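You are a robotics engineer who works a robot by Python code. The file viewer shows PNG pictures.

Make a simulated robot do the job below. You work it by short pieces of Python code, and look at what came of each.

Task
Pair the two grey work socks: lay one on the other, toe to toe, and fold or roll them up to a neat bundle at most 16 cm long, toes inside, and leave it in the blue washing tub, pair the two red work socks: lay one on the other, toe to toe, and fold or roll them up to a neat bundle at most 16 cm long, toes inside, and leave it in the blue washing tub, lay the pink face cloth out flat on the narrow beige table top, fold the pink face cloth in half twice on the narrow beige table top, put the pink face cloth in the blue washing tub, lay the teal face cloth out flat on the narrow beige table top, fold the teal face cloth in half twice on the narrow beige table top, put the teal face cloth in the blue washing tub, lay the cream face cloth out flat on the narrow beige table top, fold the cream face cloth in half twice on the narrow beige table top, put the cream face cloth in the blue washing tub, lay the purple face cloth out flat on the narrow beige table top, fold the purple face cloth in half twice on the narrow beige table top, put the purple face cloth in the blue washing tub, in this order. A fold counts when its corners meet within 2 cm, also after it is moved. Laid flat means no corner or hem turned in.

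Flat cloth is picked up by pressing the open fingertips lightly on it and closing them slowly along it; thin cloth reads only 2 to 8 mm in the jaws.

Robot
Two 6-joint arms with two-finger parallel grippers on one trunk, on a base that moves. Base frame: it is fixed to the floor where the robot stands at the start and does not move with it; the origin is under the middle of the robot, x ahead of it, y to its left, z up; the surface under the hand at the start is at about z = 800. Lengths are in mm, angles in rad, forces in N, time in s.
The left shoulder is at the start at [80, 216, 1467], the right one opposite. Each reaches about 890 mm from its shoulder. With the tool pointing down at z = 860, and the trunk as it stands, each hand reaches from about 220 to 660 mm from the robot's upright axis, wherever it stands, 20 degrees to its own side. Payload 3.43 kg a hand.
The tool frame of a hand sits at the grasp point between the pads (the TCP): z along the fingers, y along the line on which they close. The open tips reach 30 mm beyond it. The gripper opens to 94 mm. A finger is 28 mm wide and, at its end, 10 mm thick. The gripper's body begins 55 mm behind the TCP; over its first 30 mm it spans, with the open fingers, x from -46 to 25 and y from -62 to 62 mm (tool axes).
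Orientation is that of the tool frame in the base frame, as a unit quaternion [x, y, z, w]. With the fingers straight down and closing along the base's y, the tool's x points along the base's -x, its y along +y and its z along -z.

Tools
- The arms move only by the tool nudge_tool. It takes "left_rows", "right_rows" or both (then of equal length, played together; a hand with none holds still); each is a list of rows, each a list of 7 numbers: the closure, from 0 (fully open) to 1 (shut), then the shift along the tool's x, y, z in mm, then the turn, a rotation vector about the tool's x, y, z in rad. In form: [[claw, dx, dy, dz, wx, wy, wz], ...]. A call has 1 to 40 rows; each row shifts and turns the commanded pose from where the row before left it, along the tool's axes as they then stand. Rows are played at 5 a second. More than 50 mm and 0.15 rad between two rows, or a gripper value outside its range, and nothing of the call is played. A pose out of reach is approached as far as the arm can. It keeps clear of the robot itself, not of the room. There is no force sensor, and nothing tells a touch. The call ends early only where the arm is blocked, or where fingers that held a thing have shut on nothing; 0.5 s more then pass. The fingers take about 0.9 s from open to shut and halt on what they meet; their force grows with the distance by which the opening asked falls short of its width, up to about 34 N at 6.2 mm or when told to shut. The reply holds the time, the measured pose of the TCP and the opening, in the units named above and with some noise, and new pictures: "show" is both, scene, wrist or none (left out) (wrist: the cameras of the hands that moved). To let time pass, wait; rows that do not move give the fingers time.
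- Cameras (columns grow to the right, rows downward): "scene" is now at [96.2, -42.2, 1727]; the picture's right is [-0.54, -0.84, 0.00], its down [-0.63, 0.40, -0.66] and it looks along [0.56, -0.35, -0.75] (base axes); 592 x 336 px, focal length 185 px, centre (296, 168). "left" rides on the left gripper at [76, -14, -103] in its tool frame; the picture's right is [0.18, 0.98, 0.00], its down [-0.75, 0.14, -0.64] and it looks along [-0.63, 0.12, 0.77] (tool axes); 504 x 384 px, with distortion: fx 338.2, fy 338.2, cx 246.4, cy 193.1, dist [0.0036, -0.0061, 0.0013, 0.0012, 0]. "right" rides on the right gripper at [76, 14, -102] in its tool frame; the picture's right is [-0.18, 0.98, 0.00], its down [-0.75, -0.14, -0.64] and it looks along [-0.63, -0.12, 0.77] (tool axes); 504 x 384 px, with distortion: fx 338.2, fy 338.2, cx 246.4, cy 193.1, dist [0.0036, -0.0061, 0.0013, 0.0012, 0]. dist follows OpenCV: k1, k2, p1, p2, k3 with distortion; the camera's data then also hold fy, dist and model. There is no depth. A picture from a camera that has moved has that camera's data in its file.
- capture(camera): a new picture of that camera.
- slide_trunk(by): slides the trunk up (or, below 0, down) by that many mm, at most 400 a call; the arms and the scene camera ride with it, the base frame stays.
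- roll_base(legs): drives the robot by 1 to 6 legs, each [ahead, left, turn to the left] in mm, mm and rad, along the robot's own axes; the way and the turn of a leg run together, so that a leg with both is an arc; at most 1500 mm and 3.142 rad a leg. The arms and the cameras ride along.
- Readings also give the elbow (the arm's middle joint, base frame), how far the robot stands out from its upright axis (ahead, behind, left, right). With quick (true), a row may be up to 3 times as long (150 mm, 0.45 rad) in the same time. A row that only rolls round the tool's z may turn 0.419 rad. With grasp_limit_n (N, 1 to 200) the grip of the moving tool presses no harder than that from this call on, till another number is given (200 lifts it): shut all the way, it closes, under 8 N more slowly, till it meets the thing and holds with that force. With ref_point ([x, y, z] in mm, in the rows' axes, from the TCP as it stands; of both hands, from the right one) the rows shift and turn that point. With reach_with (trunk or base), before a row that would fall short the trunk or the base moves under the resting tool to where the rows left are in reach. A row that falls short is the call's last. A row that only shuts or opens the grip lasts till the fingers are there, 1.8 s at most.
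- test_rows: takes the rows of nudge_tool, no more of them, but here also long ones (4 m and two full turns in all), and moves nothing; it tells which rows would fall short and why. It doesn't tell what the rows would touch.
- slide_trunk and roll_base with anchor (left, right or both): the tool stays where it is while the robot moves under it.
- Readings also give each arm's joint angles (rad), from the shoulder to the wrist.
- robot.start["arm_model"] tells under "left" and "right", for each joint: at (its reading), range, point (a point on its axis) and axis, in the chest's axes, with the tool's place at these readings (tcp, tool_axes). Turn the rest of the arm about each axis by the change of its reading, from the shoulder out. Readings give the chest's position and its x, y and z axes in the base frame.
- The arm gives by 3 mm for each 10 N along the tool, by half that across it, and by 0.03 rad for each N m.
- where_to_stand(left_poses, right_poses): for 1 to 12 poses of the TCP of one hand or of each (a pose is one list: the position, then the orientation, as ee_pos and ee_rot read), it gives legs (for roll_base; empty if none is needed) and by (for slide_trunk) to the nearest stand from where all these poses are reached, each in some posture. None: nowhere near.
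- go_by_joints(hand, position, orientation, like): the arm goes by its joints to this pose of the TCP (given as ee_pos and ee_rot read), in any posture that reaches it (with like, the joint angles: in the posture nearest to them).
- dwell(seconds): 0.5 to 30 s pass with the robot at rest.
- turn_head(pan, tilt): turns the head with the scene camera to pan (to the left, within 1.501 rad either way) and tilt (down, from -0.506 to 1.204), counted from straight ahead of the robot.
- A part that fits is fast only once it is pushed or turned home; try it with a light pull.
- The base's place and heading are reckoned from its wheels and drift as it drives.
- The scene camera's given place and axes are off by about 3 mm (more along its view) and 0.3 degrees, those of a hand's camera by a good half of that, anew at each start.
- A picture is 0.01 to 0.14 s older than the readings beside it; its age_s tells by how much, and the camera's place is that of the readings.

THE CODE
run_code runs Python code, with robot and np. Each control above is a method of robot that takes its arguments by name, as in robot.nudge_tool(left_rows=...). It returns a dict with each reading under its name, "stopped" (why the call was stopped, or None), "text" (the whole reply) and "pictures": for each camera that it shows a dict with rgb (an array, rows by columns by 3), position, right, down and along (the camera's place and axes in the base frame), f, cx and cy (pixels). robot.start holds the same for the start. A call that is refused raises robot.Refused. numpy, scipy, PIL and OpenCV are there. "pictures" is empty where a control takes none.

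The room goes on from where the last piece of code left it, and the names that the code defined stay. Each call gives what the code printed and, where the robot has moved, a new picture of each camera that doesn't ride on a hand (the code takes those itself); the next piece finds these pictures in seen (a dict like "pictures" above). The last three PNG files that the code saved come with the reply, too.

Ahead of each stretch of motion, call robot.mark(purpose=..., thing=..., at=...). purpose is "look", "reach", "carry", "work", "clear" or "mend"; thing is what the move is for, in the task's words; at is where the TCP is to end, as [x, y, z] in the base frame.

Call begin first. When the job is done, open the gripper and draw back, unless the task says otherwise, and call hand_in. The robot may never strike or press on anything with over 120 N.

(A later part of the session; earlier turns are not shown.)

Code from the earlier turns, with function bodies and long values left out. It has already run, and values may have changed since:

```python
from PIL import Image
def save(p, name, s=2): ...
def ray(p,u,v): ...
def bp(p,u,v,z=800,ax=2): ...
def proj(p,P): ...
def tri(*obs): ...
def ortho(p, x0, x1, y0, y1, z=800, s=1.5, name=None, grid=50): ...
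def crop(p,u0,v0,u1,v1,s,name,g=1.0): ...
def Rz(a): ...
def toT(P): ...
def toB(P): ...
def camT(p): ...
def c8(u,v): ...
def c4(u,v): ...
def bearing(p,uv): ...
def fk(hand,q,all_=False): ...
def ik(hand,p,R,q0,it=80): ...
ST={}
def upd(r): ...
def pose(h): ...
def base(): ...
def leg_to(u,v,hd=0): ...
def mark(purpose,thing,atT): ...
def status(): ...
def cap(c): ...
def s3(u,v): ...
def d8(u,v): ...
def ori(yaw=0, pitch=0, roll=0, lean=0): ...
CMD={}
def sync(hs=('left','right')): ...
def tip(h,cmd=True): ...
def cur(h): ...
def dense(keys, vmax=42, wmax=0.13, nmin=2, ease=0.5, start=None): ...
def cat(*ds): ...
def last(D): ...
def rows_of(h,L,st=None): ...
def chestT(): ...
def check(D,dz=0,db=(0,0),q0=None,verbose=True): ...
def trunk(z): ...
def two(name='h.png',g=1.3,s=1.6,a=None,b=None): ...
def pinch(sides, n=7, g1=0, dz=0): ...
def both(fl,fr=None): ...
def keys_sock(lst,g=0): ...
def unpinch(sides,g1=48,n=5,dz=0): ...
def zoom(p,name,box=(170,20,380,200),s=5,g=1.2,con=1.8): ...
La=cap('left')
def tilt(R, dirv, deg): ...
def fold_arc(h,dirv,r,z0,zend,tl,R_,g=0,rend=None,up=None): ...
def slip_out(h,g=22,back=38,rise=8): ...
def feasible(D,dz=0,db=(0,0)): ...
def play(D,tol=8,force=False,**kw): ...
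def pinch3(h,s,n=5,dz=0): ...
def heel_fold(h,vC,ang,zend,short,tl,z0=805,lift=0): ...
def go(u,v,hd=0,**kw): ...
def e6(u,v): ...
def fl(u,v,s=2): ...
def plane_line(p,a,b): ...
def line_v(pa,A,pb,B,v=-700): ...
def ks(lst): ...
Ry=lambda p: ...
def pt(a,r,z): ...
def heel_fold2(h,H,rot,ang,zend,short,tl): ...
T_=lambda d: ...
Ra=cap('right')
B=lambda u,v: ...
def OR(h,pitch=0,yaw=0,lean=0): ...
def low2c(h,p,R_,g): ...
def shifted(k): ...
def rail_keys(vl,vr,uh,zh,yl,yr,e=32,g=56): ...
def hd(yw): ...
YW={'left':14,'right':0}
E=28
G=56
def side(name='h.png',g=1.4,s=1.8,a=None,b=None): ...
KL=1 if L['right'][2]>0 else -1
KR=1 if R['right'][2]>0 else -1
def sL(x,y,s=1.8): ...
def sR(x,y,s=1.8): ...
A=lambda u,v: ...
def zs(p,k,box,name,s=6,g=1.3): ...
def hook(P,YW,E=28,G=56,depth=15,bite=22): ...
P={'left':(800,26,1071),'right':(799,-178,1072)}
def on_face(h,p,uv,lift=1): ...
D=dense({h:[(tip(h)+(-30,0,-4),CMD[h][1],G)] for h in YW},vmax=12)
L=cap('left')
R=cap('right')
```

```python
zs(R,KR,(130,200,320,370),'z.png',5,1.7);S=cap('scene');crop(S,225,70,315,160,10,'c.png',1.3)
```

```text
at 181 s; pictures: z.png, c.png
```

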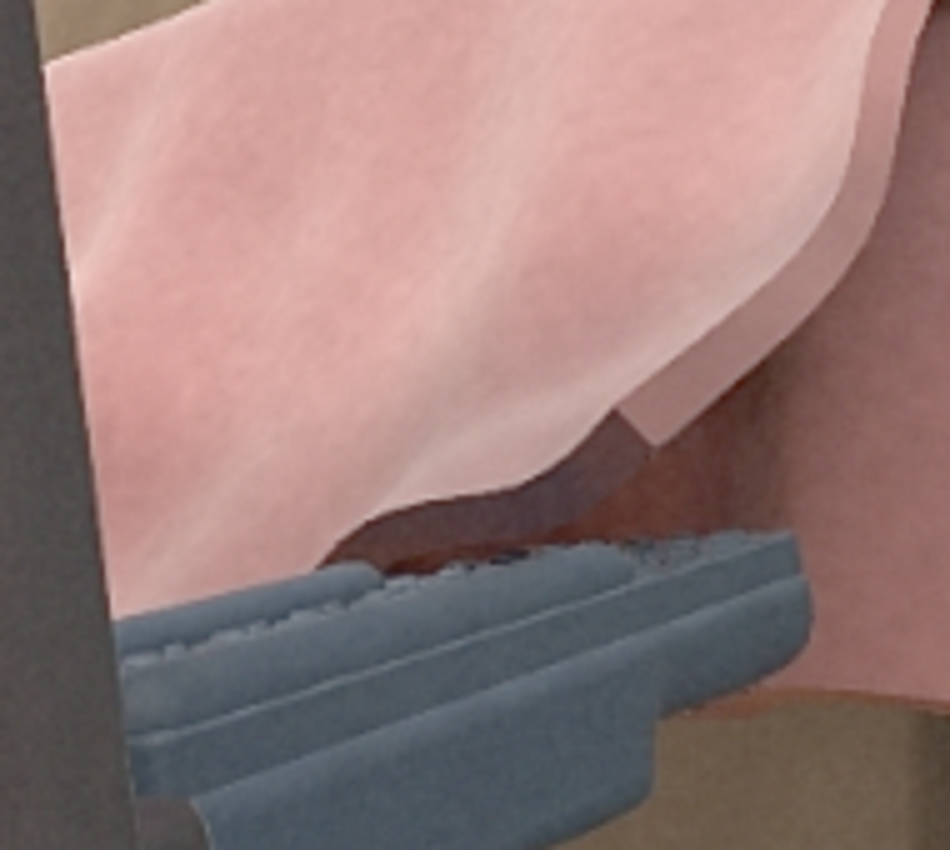

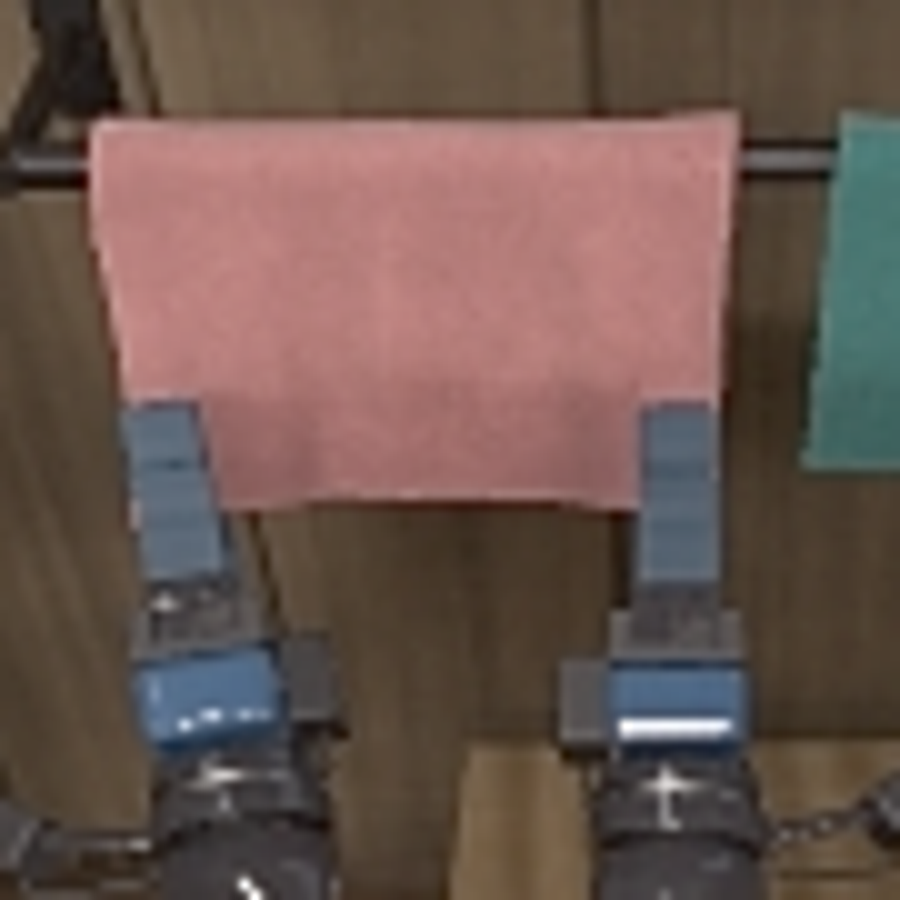

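```python
def close_low(hs,n=5,g1=4,adv=3):
    D={}
    for h in hs:
        t,R_,g=cur(h);y=R_[:,1]*np.sign(R_[2,1])
        D[h]=[(t-y*(g-g1)/2*min(i,n)/n+R_[:,2]*adv*min(i,n)/n,R_,g*(1-min(i,n)/n)) for i in range(1,n+2)]
    return D
play(close_low(YW));L=cap('left');R=cap('right');side()
```

```text
left tip [ 768.8   25.5 1092.4] err [ 0.  -0.2  0.2] 0.003 gap 2.9 t 182.8
right tip [ 767.7 -178.2 1092.6] err [-0.  -0.3 -0.5] 0.003 gap 3.6 t 182.8
at 183 s; pictures: scene, h.png
```

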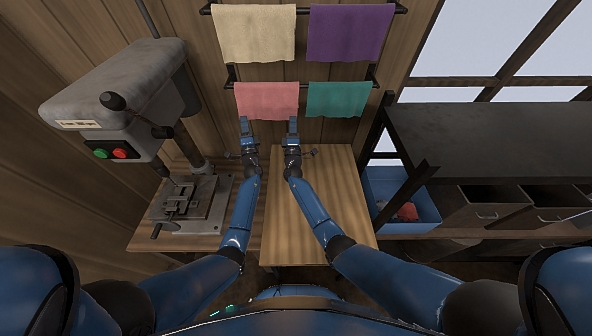

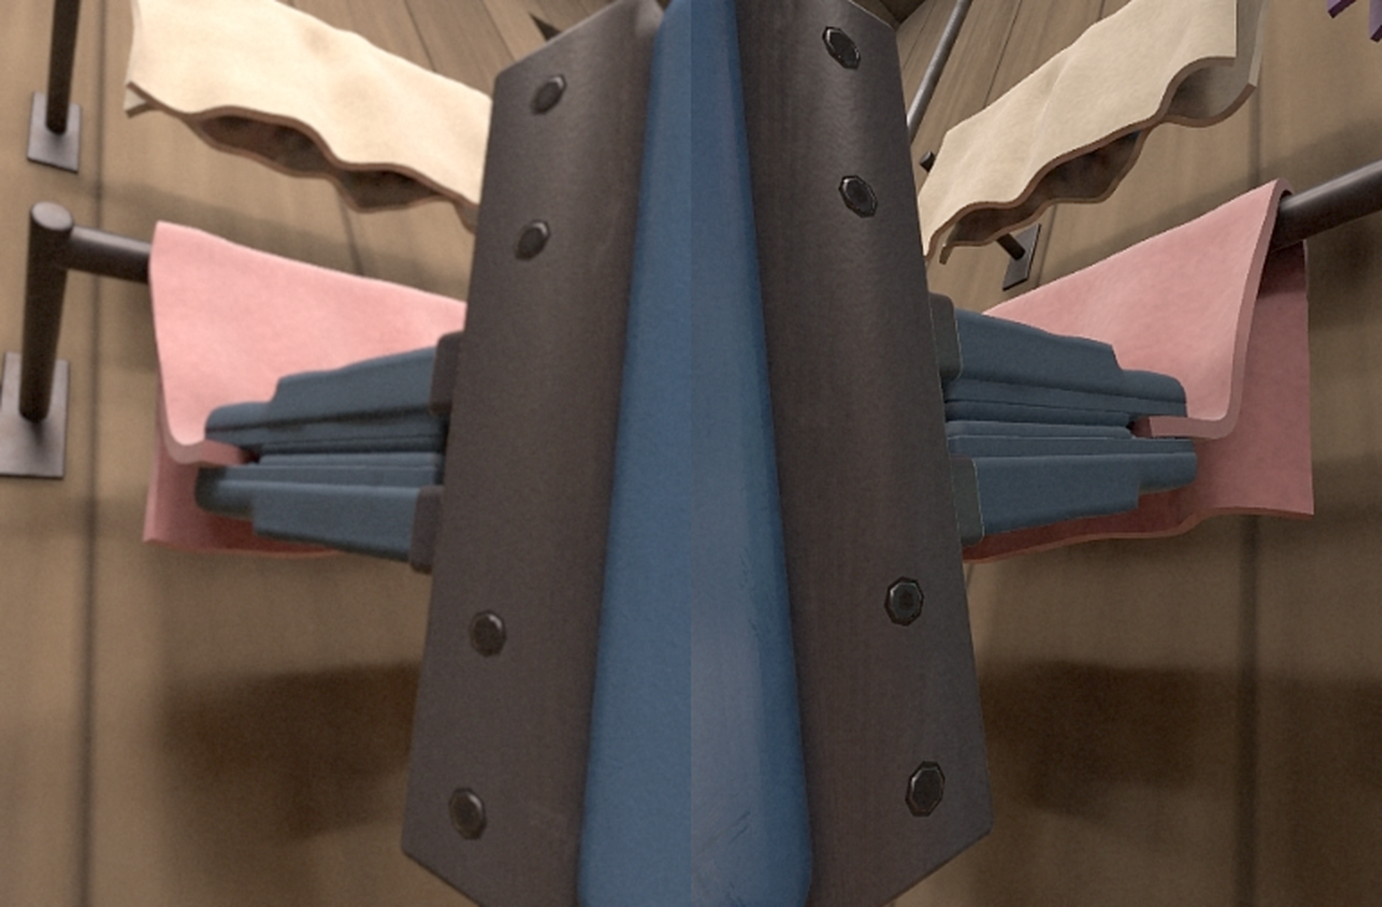

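```python
G0={h:cur(h) for h in YW};mid0=(G0['left'][0]+G0['right'][0])/2;span=np.linalg.norm(G0['left'][0]-G0['right'][0]);print(span)
def held(lst,p0=90+E,extra=0):
    return {h:[(np.array([u,vc+s*(span+extra)/2,z]),Ry(pt-p0)@G0[h][1],0) for u,vc,z,pt in lst] for h,s in(('left',1),('right',-1))}
v0=mid0[1]
D=dense(held([(690,v0,1103,107),(605,v0,1125,90),(560,v0-5,1135,76),(610,-150,1122,62),(690,-215,1100,55)]),vmax=32,wmax=.1);check(D)
print(robot.test_rows(left_rows=rows_of('left',D['left'])[0],right_rows=rows_of('right',D['right'])[0])['text'])
mark('carry','pink face cloth',(405,-317,830))
```

```text
203.69299762971107
left 16 rows; ik err max 17.8 @ 8 clear (49, 'lever', 32) @ 8 dq 0.49 
  qmin [-0.45 -0.08  0.    1.55 -2.26 -1.66 -1.54] qmax [-0.11  0.5   0.    2.57 -0.45 -0.33  0.57]
right 16 rows; ik err max 0.0 @ 7 clear (108, 'topshelf', 32) @ 15 dq 0.32 
  qmin [-0.8   0.12  0.    1.35 -2.2  -1.66 -1.44] qmax [-0.24  0.45  0.    2.37 -0.19 -0.52  0.48]
left hand would fall short: row 9 (row 9: joint 3 at its end (1 is at the shoulder); short by 10.0 mm and 0.07 rad; another posture of the arm reaches the last pose; with reach_with the robot looks for a place from which the rows are in reach)
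at 183 s; pictures: scene
```

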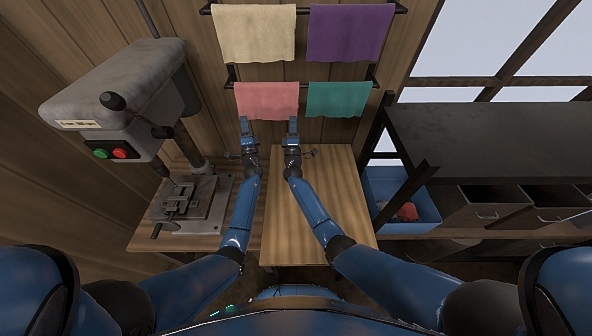

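```python
D=dense(held([(690,v0,1100,106),(620,v0,1108,88),(570,v0-20,1112,70),(610,-150,1112,60),(690,-215,1100,54)]),vmax=30,wmax=.09);check(D)
tr=robot.test_rows(left_rows=rows_of('left',D['left'])[0],right_rows=rows_of('right',D['right'])[0])['text'];print(tr)
assert 'every row' in tr
play(D);L=cap('left');R=cap('right');S=cap('scene');side();crop(S,200,60,400,280,5,'c.png',1.3)
```

```text
left 17 rows; ik err max 0.0 @ 11 clear (51, 'drilltab', 32) @ 0 dq 0.48 
  qmin [-0.44 -0.06  0.    1.56 -2.24 -1.68 -1.53] qmax [-0.11  0.51  0.    2.54 -0.47 -0.33  0.55]
right 17 rows; ik err max 0.0 @ 6 clear (109, 'topshelf', 32) @ 16 dq 0.32 
  qmin [-0.75  0.14  0.    1.36 -2.19 -1.68 -1.44] qmax [-0.24  0.46  0.    2.35 -0.19 -0.52  0.46]
every row is in reach
left tip [ 689.6 -113.6 1100.4] err [-0.4 -0.3  0.5] 0.004 gap 2.9 t 186.8
right tip [ 689.7 -316.9 1099.8] err [-0.4 -0.1 -0.2] 0.003 gap 3.2 t 186.8
at 187 s; pictures: scene, h.png, c.png
```

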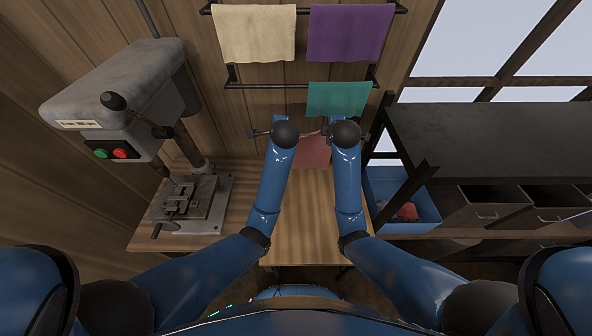

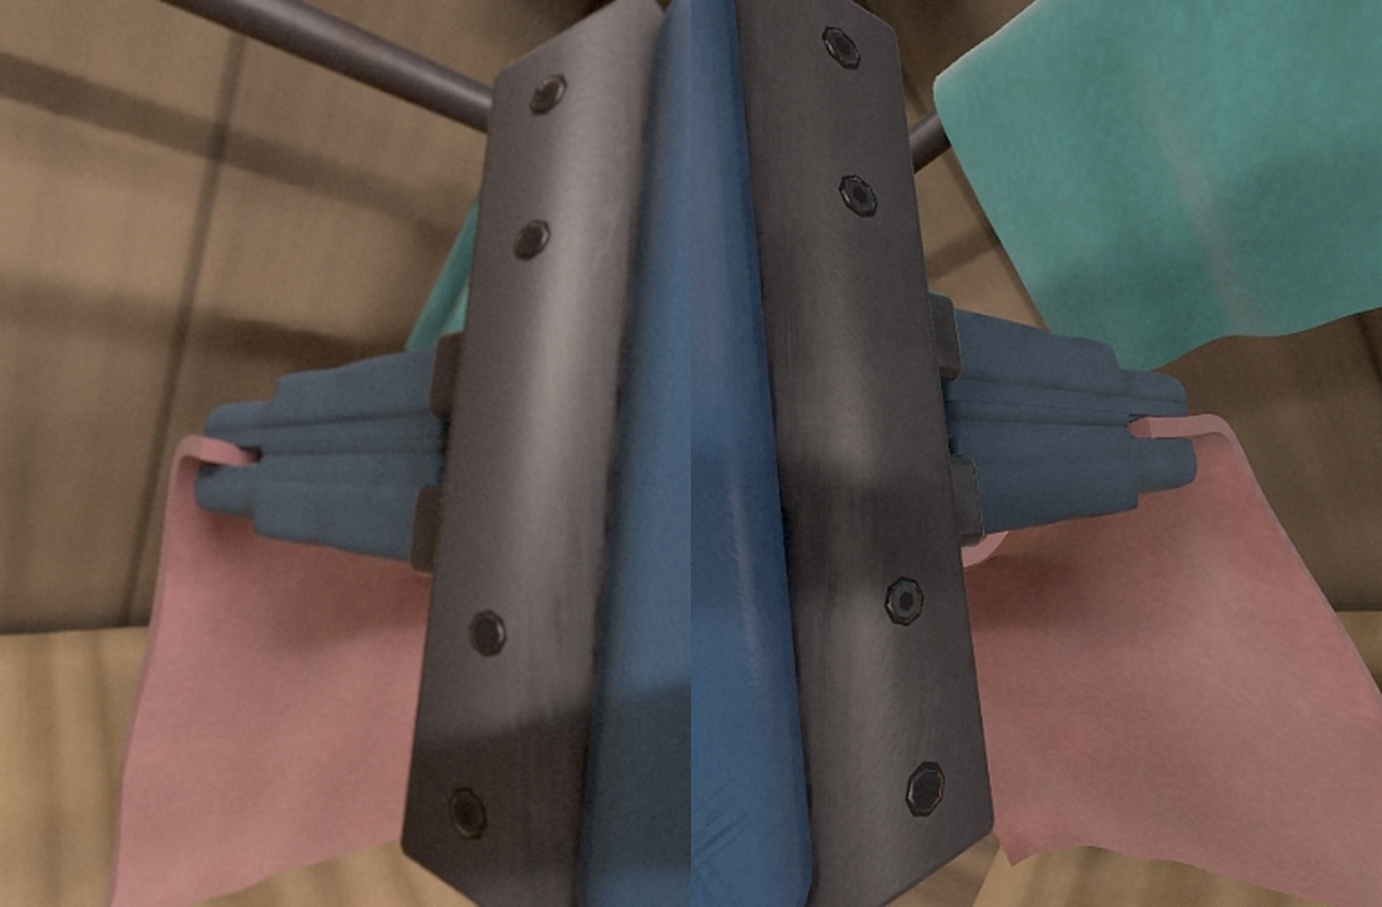

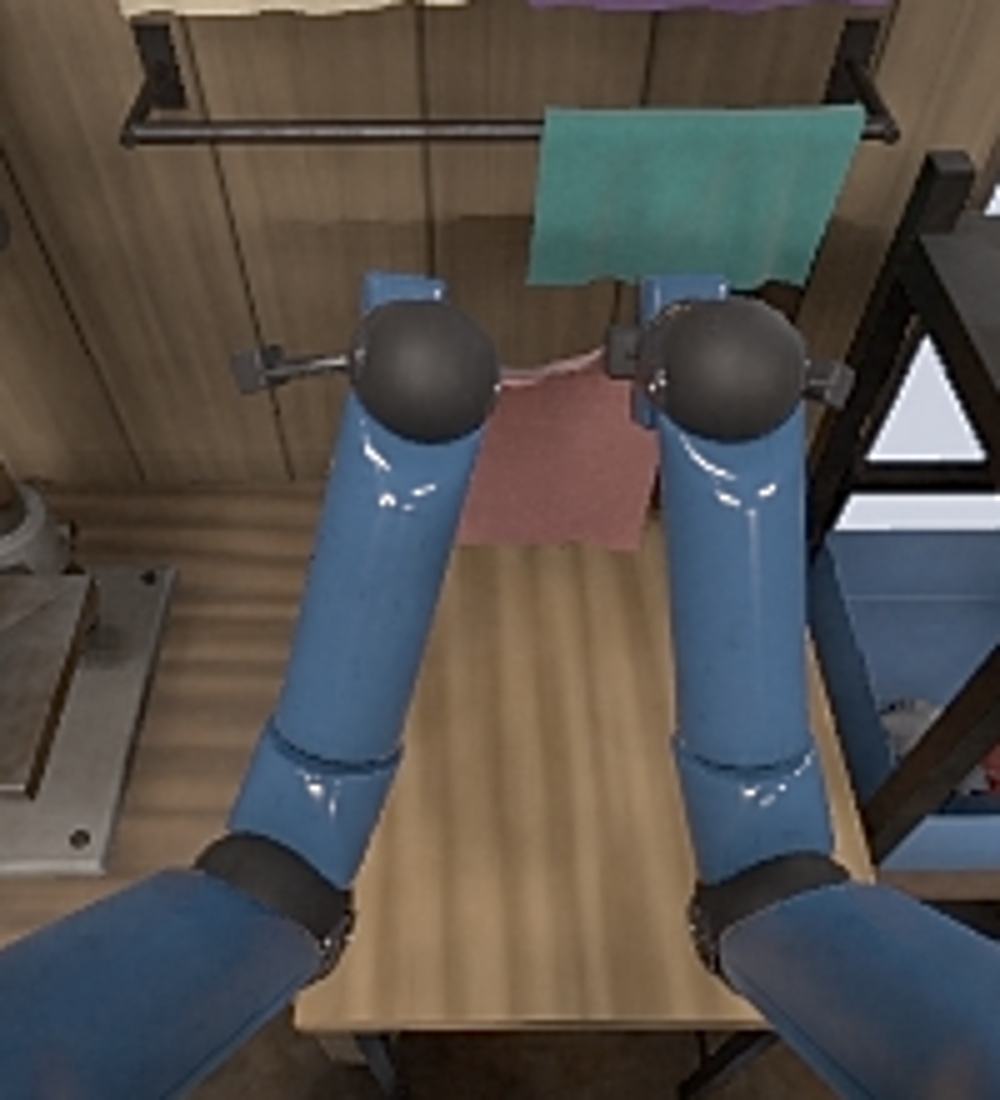

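```python
A=lambda u,v:(200+(u+.5)/5-.5,60+(v+.5)/5-.5)
for U in (690,705,720,740): print(U,bp(S,*A(640,549),U,0).round(),bp(R,*sR(1014,865),U,0).round())
S=cap('scene');R=cap('right');L=cap('left');crop(S,280,120,340,190,10,'c.png',1.3);side()
```

```text
690 [ 690. -348.  847.] [690. -71. 801.]
705 [ 705. -352.  827.] [705. -30. 753.]
720 [ 720. -356.  808.] [720.  12. 706.]
740 [ 740. -362.  782.] [740.  68. 643.]
at 190 s; pictures: c.png, h.png
```

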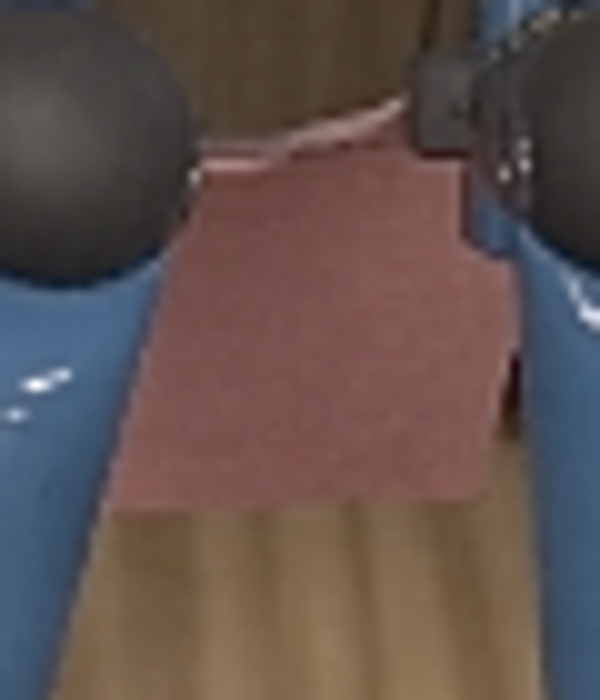

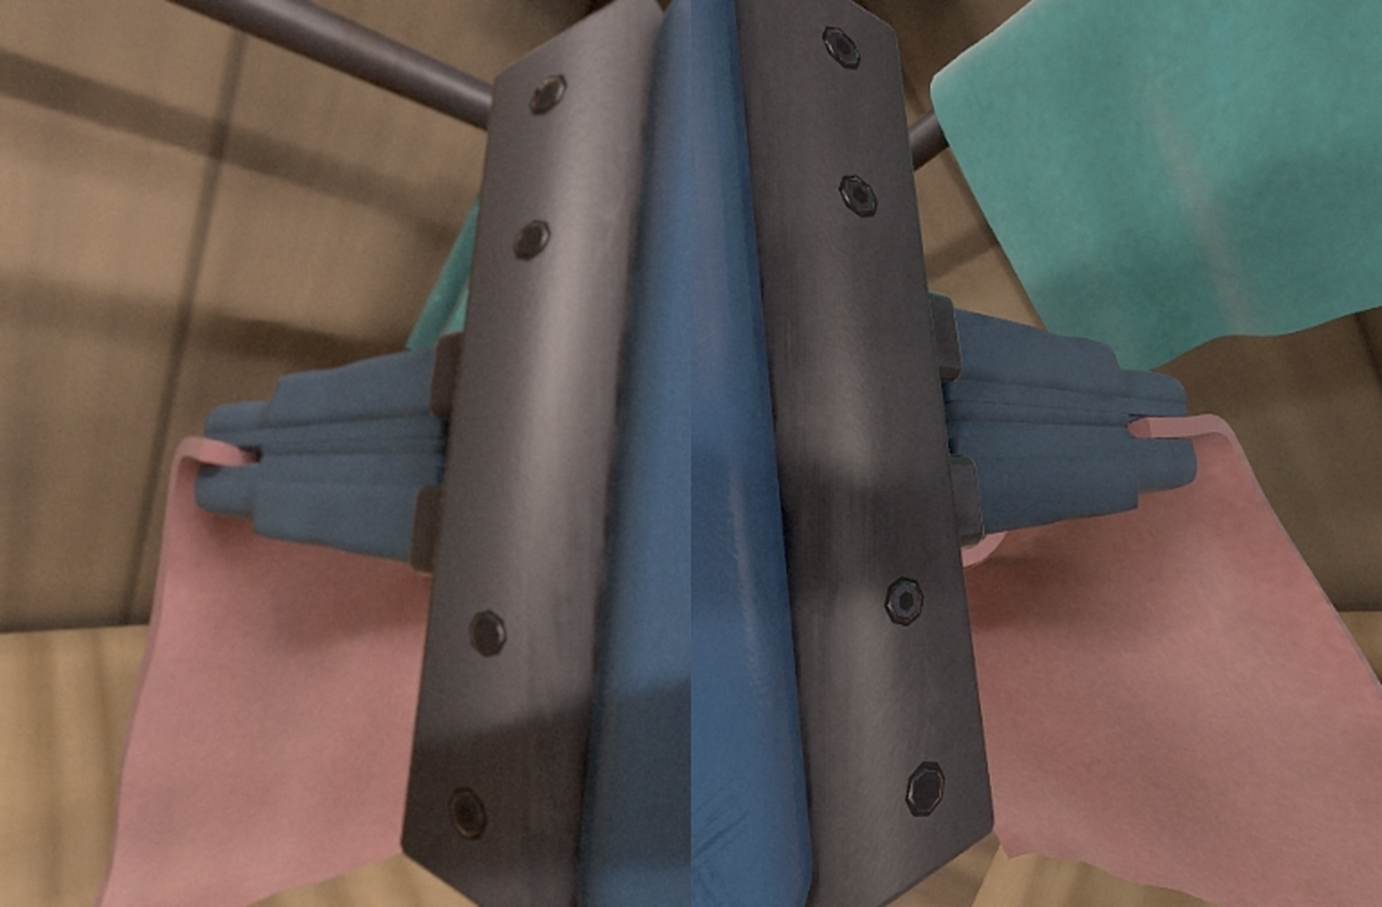

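```python
vc=-215
D=dense(held([(678,vc,1066,52),(645,vc,1040,50),(560,vc,958,47),(470,vc,868,44),(428,vc,826,42),(408,vc,812,42)],extra=10),vmax=[30,30,36,36,30,18]);check(D)
play(D);L=cap('left');R=cap('right');S=cap('scene');side();ortho(S,330,760,-420,-20,804,2.4,'o.png')
```

```text
left 14 rows; ik err max 0.0 @ 8 clear (20, 'table', 20) @ 13 dq 0.09 
  qmin [-0.91 -0.35  0.    1.98 -0.72 -1.65 -1.42] qmax [-0.44  0.48  0.    2.2  -0.55 -1.49 -0.75]
right 14 rows; ik err max 0.0 @ 5 clear (32, 'table', 30) @ 13 dq 0.1 
  qmin [-0.57 -0.54  0.    2.1  -0.41 -1.62 -1.44] qmax [-0.23  0.43  0.    2.34 -0.18 -1.12 -0.94]
left tip [ 407.7 -108.2  812.1] err [-0.2 -0.1  0.1] 0.003 gap 2.9 t 193.0
right tip [ 408.4 -322.2  811.7] err [ 0.3 -0.3 -0.3] 0.002 gap 3.2 t 193.0
at 193 s; pictures: scene, h.png, o.png
```

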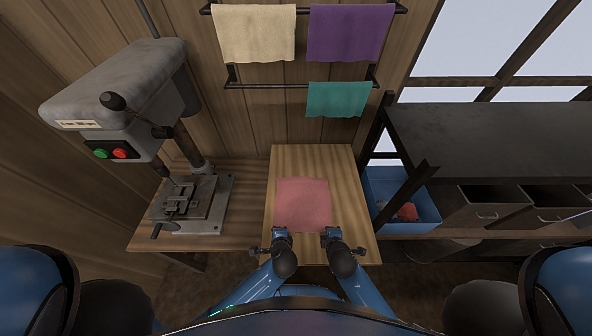

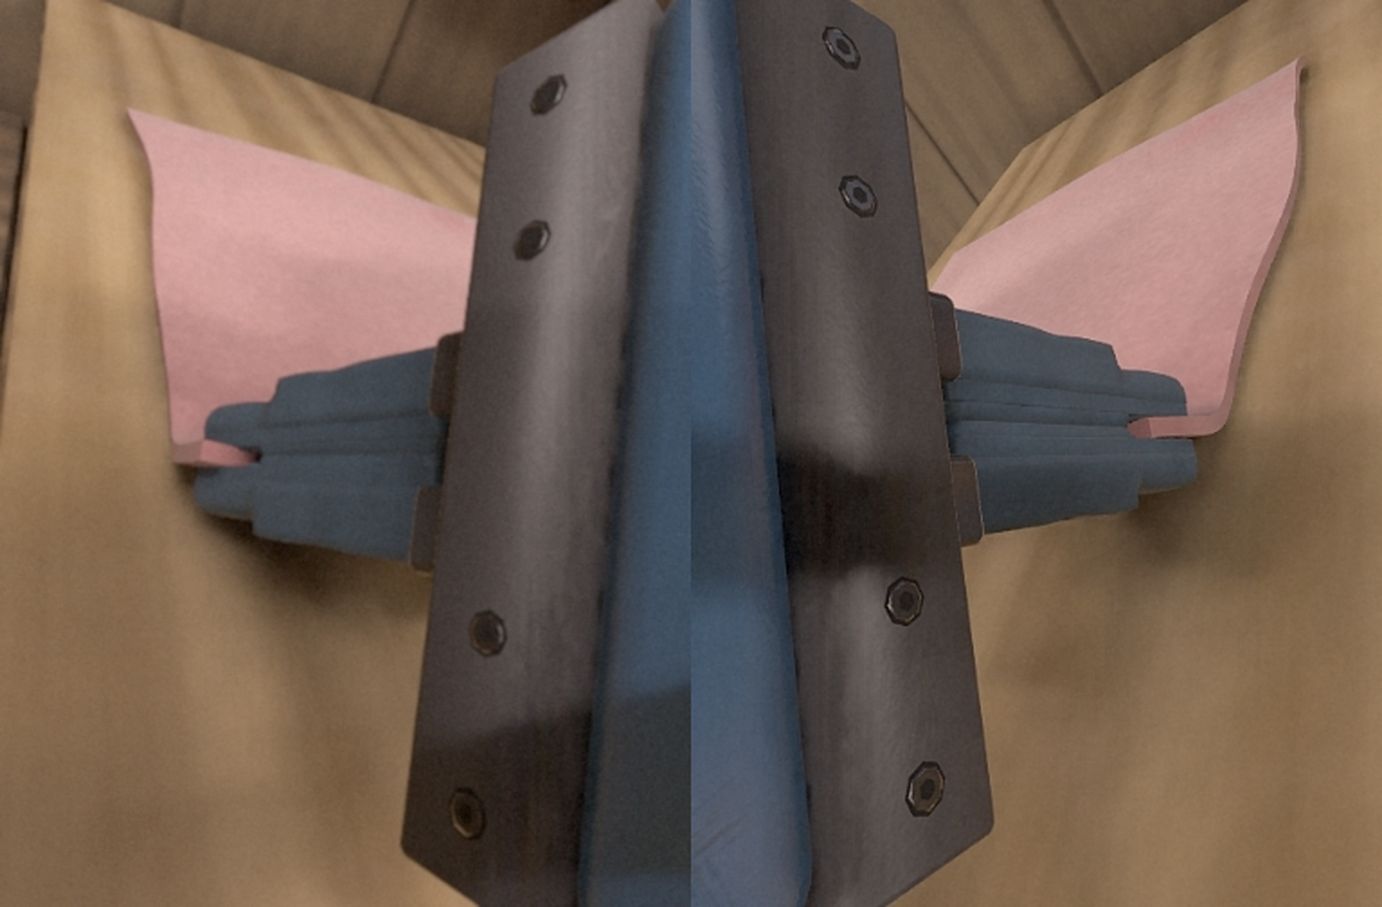

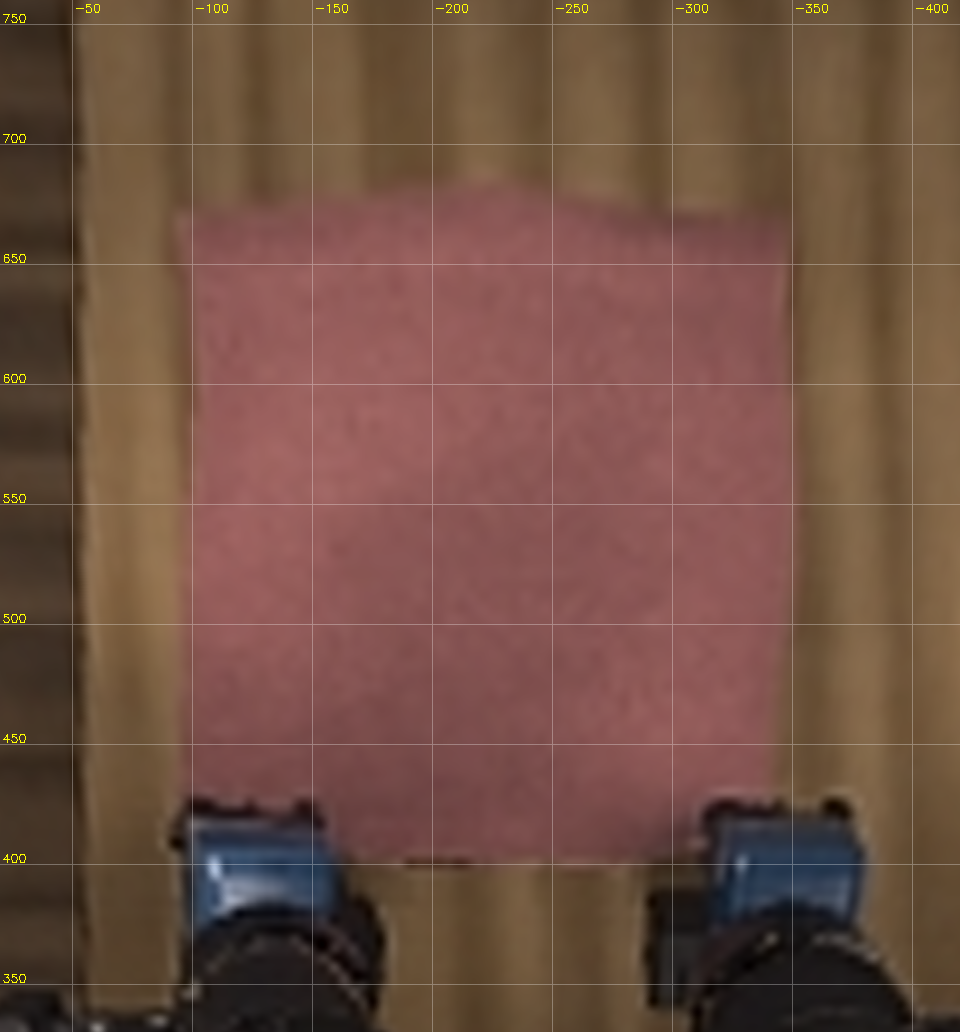

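```python
def release(hs,g=18,back=26,g0=4):
    D={}
    for h in hs:
        t,R_,_=cur(h);y=R_[:,1]*np.sign(R_[2,1]);b=-R_[:,2].copy();b[2]=0;b/=np.linalg.norm(b);t1=t+y*(g-g0)/2
        D[h]=[(t+y*(g-g0)/4,R_,g*.7),(t1,R_,g),(t1+b*back*.15,R_,g),(t1+b*back*.55+[0,0,2],R_,g),(t1+b*back+[0,0,10],R_,g)]
    return D
mark('clear','pink face cloth',(530,-325,915))
D=release(YW)
D=cat(D,dense({'left':[((410,-112,875),OR('left',34,3),34),((525,-120,890),OR('left',16),44)],'right':[((410,-322,875),OR('right',34),34),((525,-325,890),OR('right',16),44)]},start=last(D),vmax=38))
check(D);play(D);L=cap('left');R=cap('right');S=cap('scene')
Image.fromarray(np.hstack([ortho(L,360,720,-230,-50,804,2.6),ortho(R,360,720,-390,-210,804,2.6)])).save('o.png');side()
```

```text
left 12 rows; ik err max 0.0 @ 8 clear (22, 'table', 20) @ 0 dq 0.17 
  qmin [-1.   -0.37  0.    2.05 -0.74 -1.97 -1.24] qmax [-0.39  0.18  0.    2.41 -0.11 -1.5  -0.71]
right 12 rows; ik err max 0.0 @ 0 clear (34, 'table', 24) @ 0 dq 0.17 
  qmin [-0.65 -0.59  0.    2.11 -0.45 -1.97 -1.37] qmax [-0.24  0.14  0.    2.47 -0.07 -1.13 -0.87]
left tip [ 524.6 -120.1  890.1] err [-0.3 -0.   0.2] 0.006 gap 44.6 t 196.1
right tip [ 524.8 -325.3  889.2] err [-0.2 -0.2 -0.8] 0.004 gap 44.3 t 196.1
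at 196 s; pictures: scene, o.png, h.png
```

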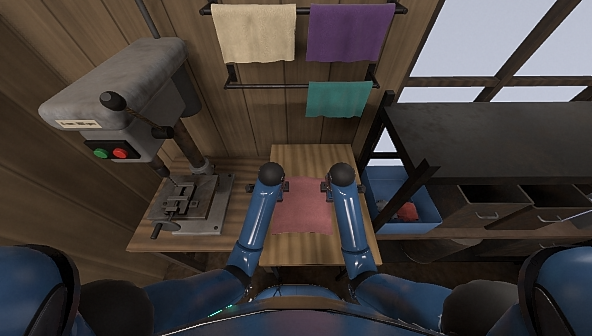

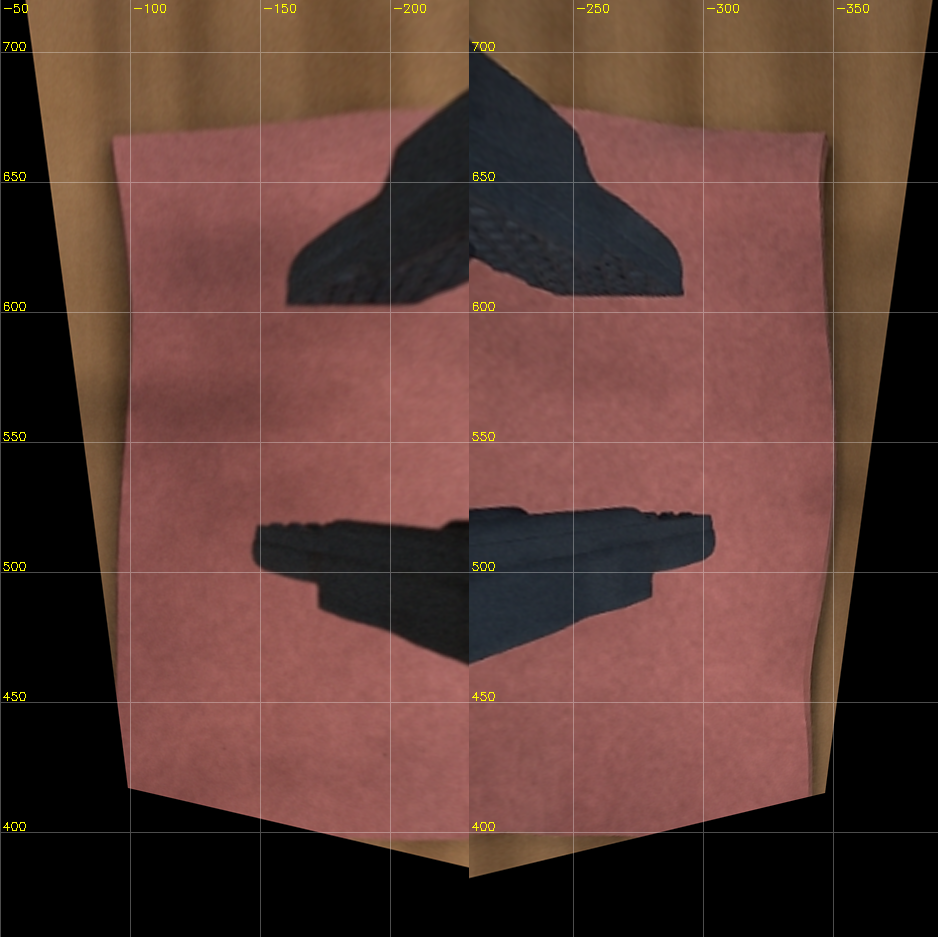

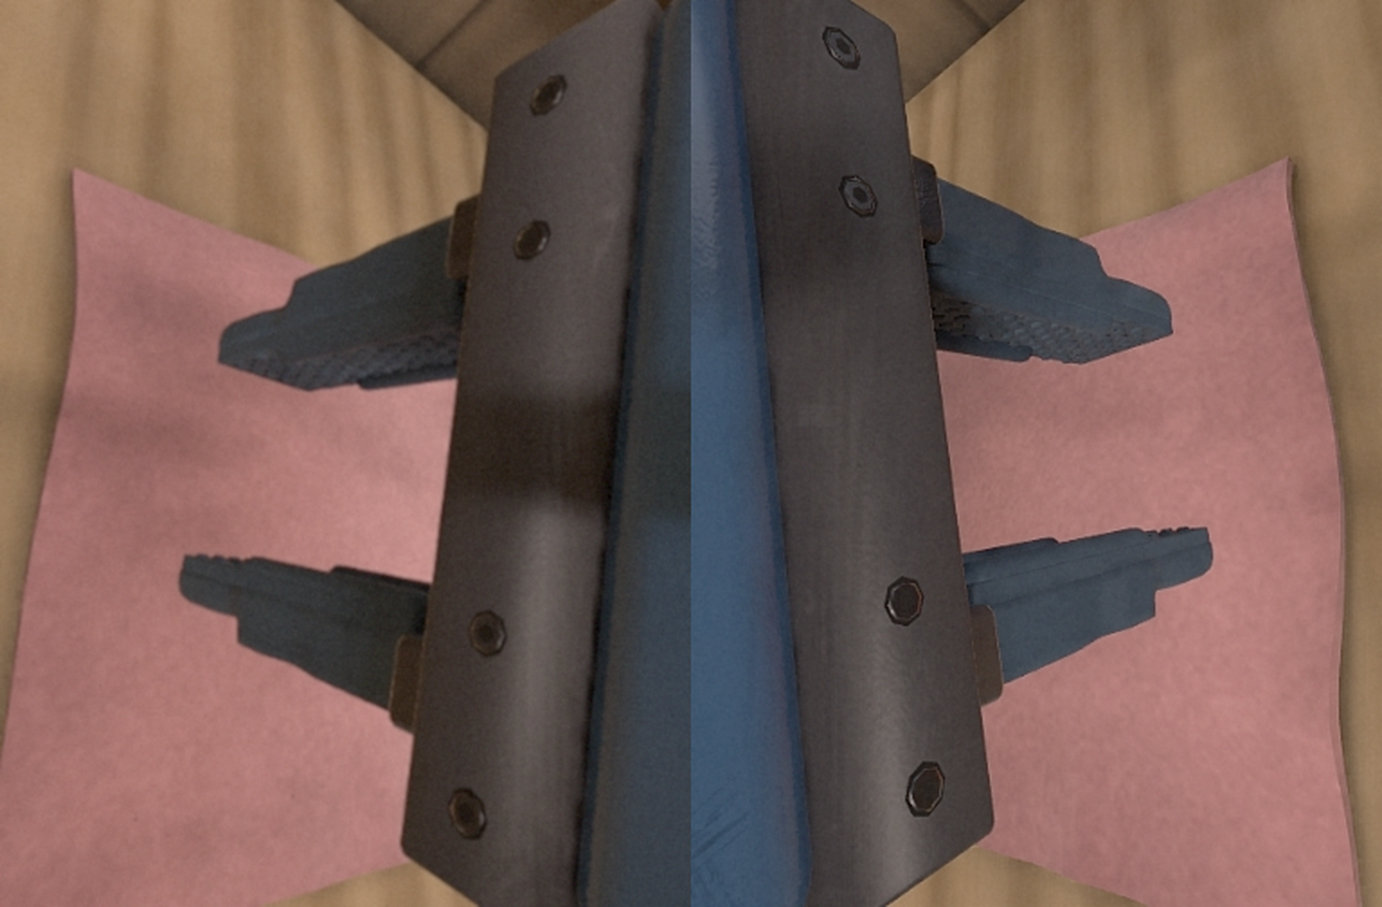

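```python
um=532;cl=np.array([um,-121,801.3]);cr=np.array([um,-326,801.3]);OL,ORr=OR('left'),OR('right')
mark('reach','pink face cloth',cr+[0,0,30])
D=dense({'left':[(cl+(0,0,18),OL,44),(cl,OL,44)],'right':[(cr+(0,0,18),ORr,44),(cr,ORr,44)]},vmax=[35,12]);check(D);play(D)
La=cap('left');Ra=cap('right')
print(OL[:,1],ORr[:,1])
play(pinch({'left':1,'right':-1},n=6,dz=.3))
L=cap('left');R=cap('right');S=cap('scene');side('h0.png',a=La,b=Ra);side();ortho(S,330,760,-420,-20,804,2,'o.png')
```

```text
left 5 rows; ik err max 0.0 @ 4 clear (84, 'table', 20) @ 4 dq 0.18 
  qmin [-0.37  0.21  0.    1.66 -0.07 -2.   -1.24] qmax [-0.33  0.28  0.    1.95 -0.   -1.93 -1.24]
right 5 rows; ik err max 2.6 @ 1 clear (84, 'table', 20) @ 4 dq 0.18 
  qmin [-0.22  0.17  0.    1.71 -0.05 -2.01 -1.37] qmax [-0.2   0.24  0.    2.01  0.   -1.94 -1.37]
Traceback (most recent call last):
  File "code73", line 4, in <module>
    D=dense({'left':[(cl+(0,0,18),OL,44),(cl,OL,44)],'right':[(cr+(0,0,18),ORr,44),(cr,ORr,44)]},vmax=[35,12]);check(D);play(D)
                                                                                                                        ~~~~^^^
  File "code22", line 13, in play
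    if w>1.5 and not force: raise RuntimeError('IK error %.1f, nothing played'%w)
                            ^^^^^^^^^^^^^^^^^^^^^^^^^^^^^^^^^^^^^^^^^^^^^^^^^^^^^
RuntimeError: IK error 2.6, nothing played
at 196 s; pictures: none, as the robot has not moved
```

```python
upd(robot.slide_trunk(by=90,anchor='both'));sync()
D=dense({'left':[(cl+(0,0,18),OL,44),(cl,OL,44)],'right':[(cr+(0,0,18),ORr,44),(cr,ORr,44)]},vmax=[35,12]);check(D);play(D)
La=cap('left');Ra=cap('right')
print(OL[:,1],ORr[:,1])
play(pinch({'left':1,'right':-1},n=6,dz=.3))
L=cap('left');R=cap('right');S=cap('scene');side('h0.png',a=La,b=Ra);side();ortho(S,330,760,-420,-20,804,2,'o.png')
```

```text
left 5 rows; ik err max 0.0 @ 1 clear (84, 'table', 20) @ 4 dq 0.2 
  qmin [-0.36  0.13  0.    1.41 -0.06 -1.73 -1.24] qmax [-0.33  0.24  0.    1.76 -0.   -1.65 -1.22]
right 5 rows; ik err max 0.0 @ 1 clear (84, 'table', 20) @ 4 dq 0.19 
  qmin [-0.22  0.08  0.    1.47 -0.04 -1.74 -1.37] qmax [-0.2   0.2   0.    1.82  0.   -1.67 -1.35]
left tip [ 531.9 -120.6  804.1] err [-0.3  0.2  2.8] 0.008 gap 41.8 t 199.5
right tip [ 531.2 -325.1  804. ] err [-0.8  0.9  2.7] 0.006 gap 41.8 t 199.5
[1.00000000e+00 2.22044605e-16 0.00000000e+00] [-1.00000000e+00  2.22044605e-16  0.00000000e+00]
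left tip [ 550.6 -121.3  804.3] err [-1.1 -0.4  2.7] 0.006 gap 6.1 t 201.1
right tip [ 550.4 -325.   804.5] err [-1.1  1.1  2.9] 0.006 gap 6.8 t 201.1
at 201 s; pictures: scene, h0.png, h.png, o.png
```

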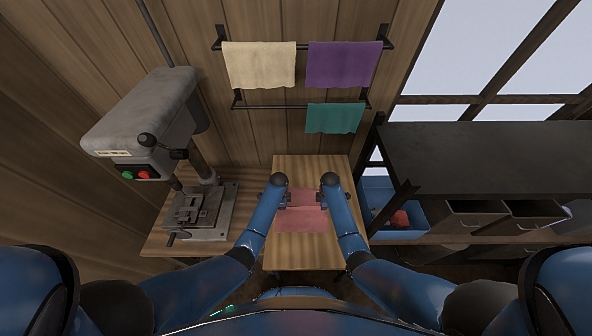

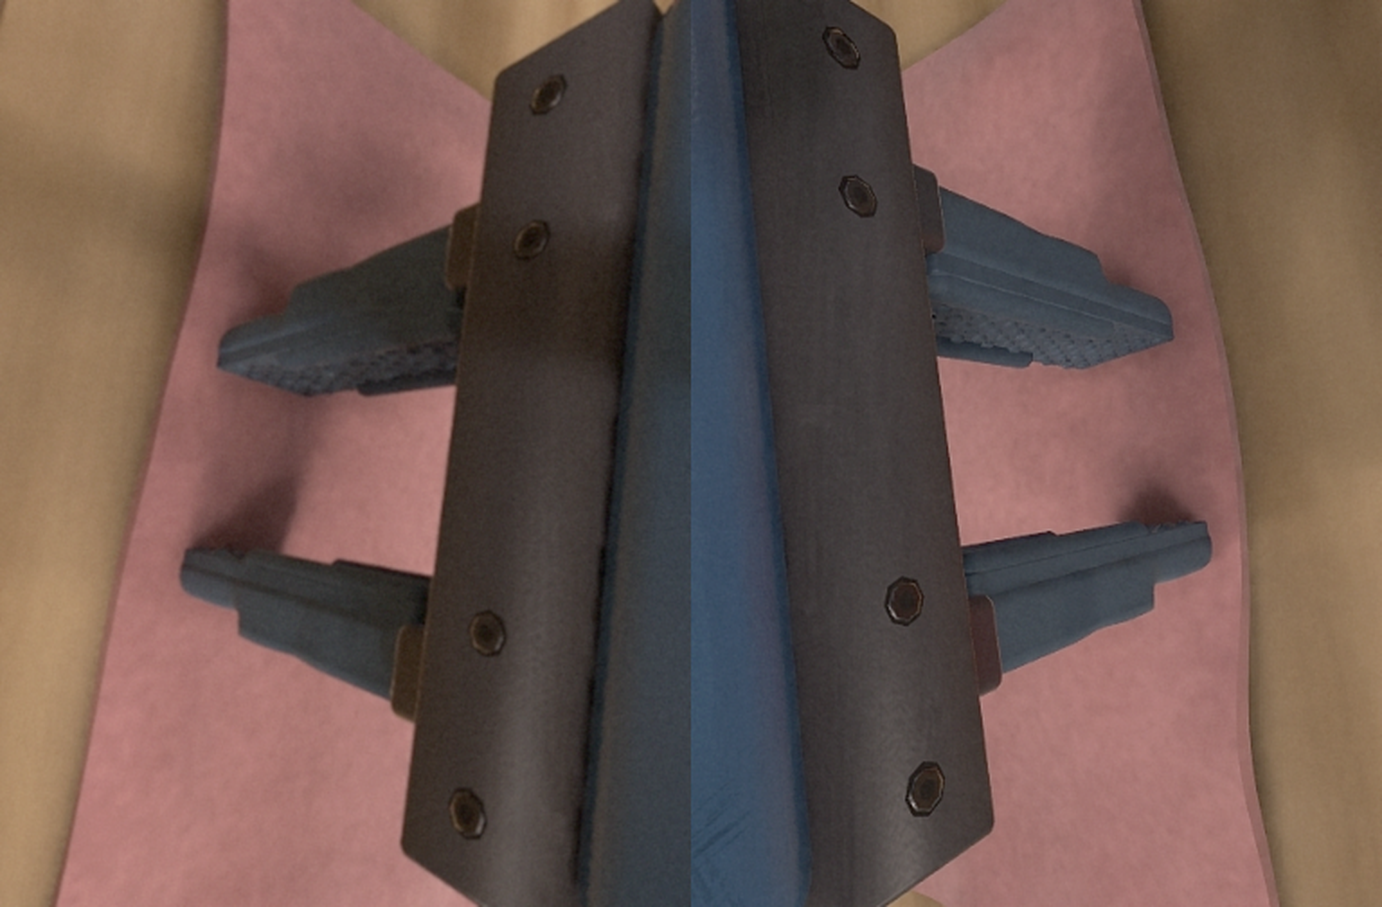

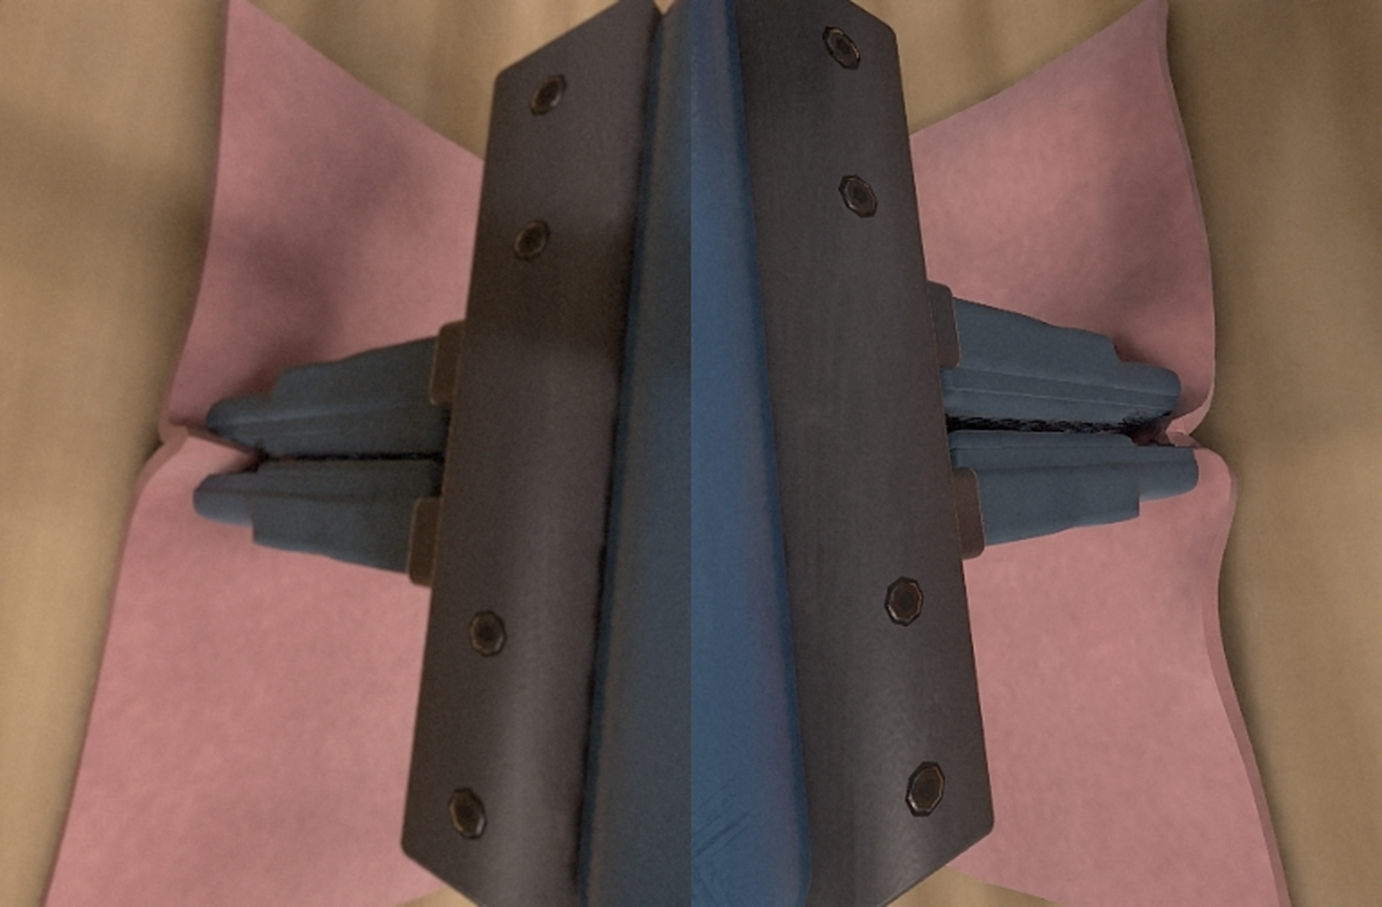

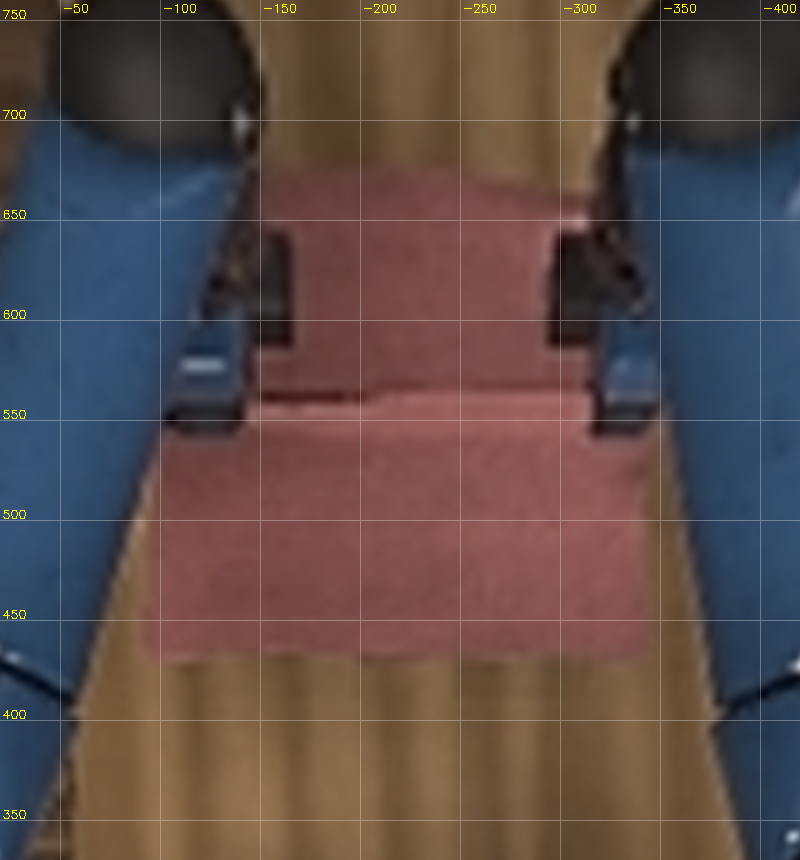

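```python
Image.fromarray(np.hstack([ortho(L,400,700,-230,-50,804,3),ortho(R,400,700,-390,-210,804,3)])).save('o.png')
```

```text
at 201 s; pictures: o.png
```

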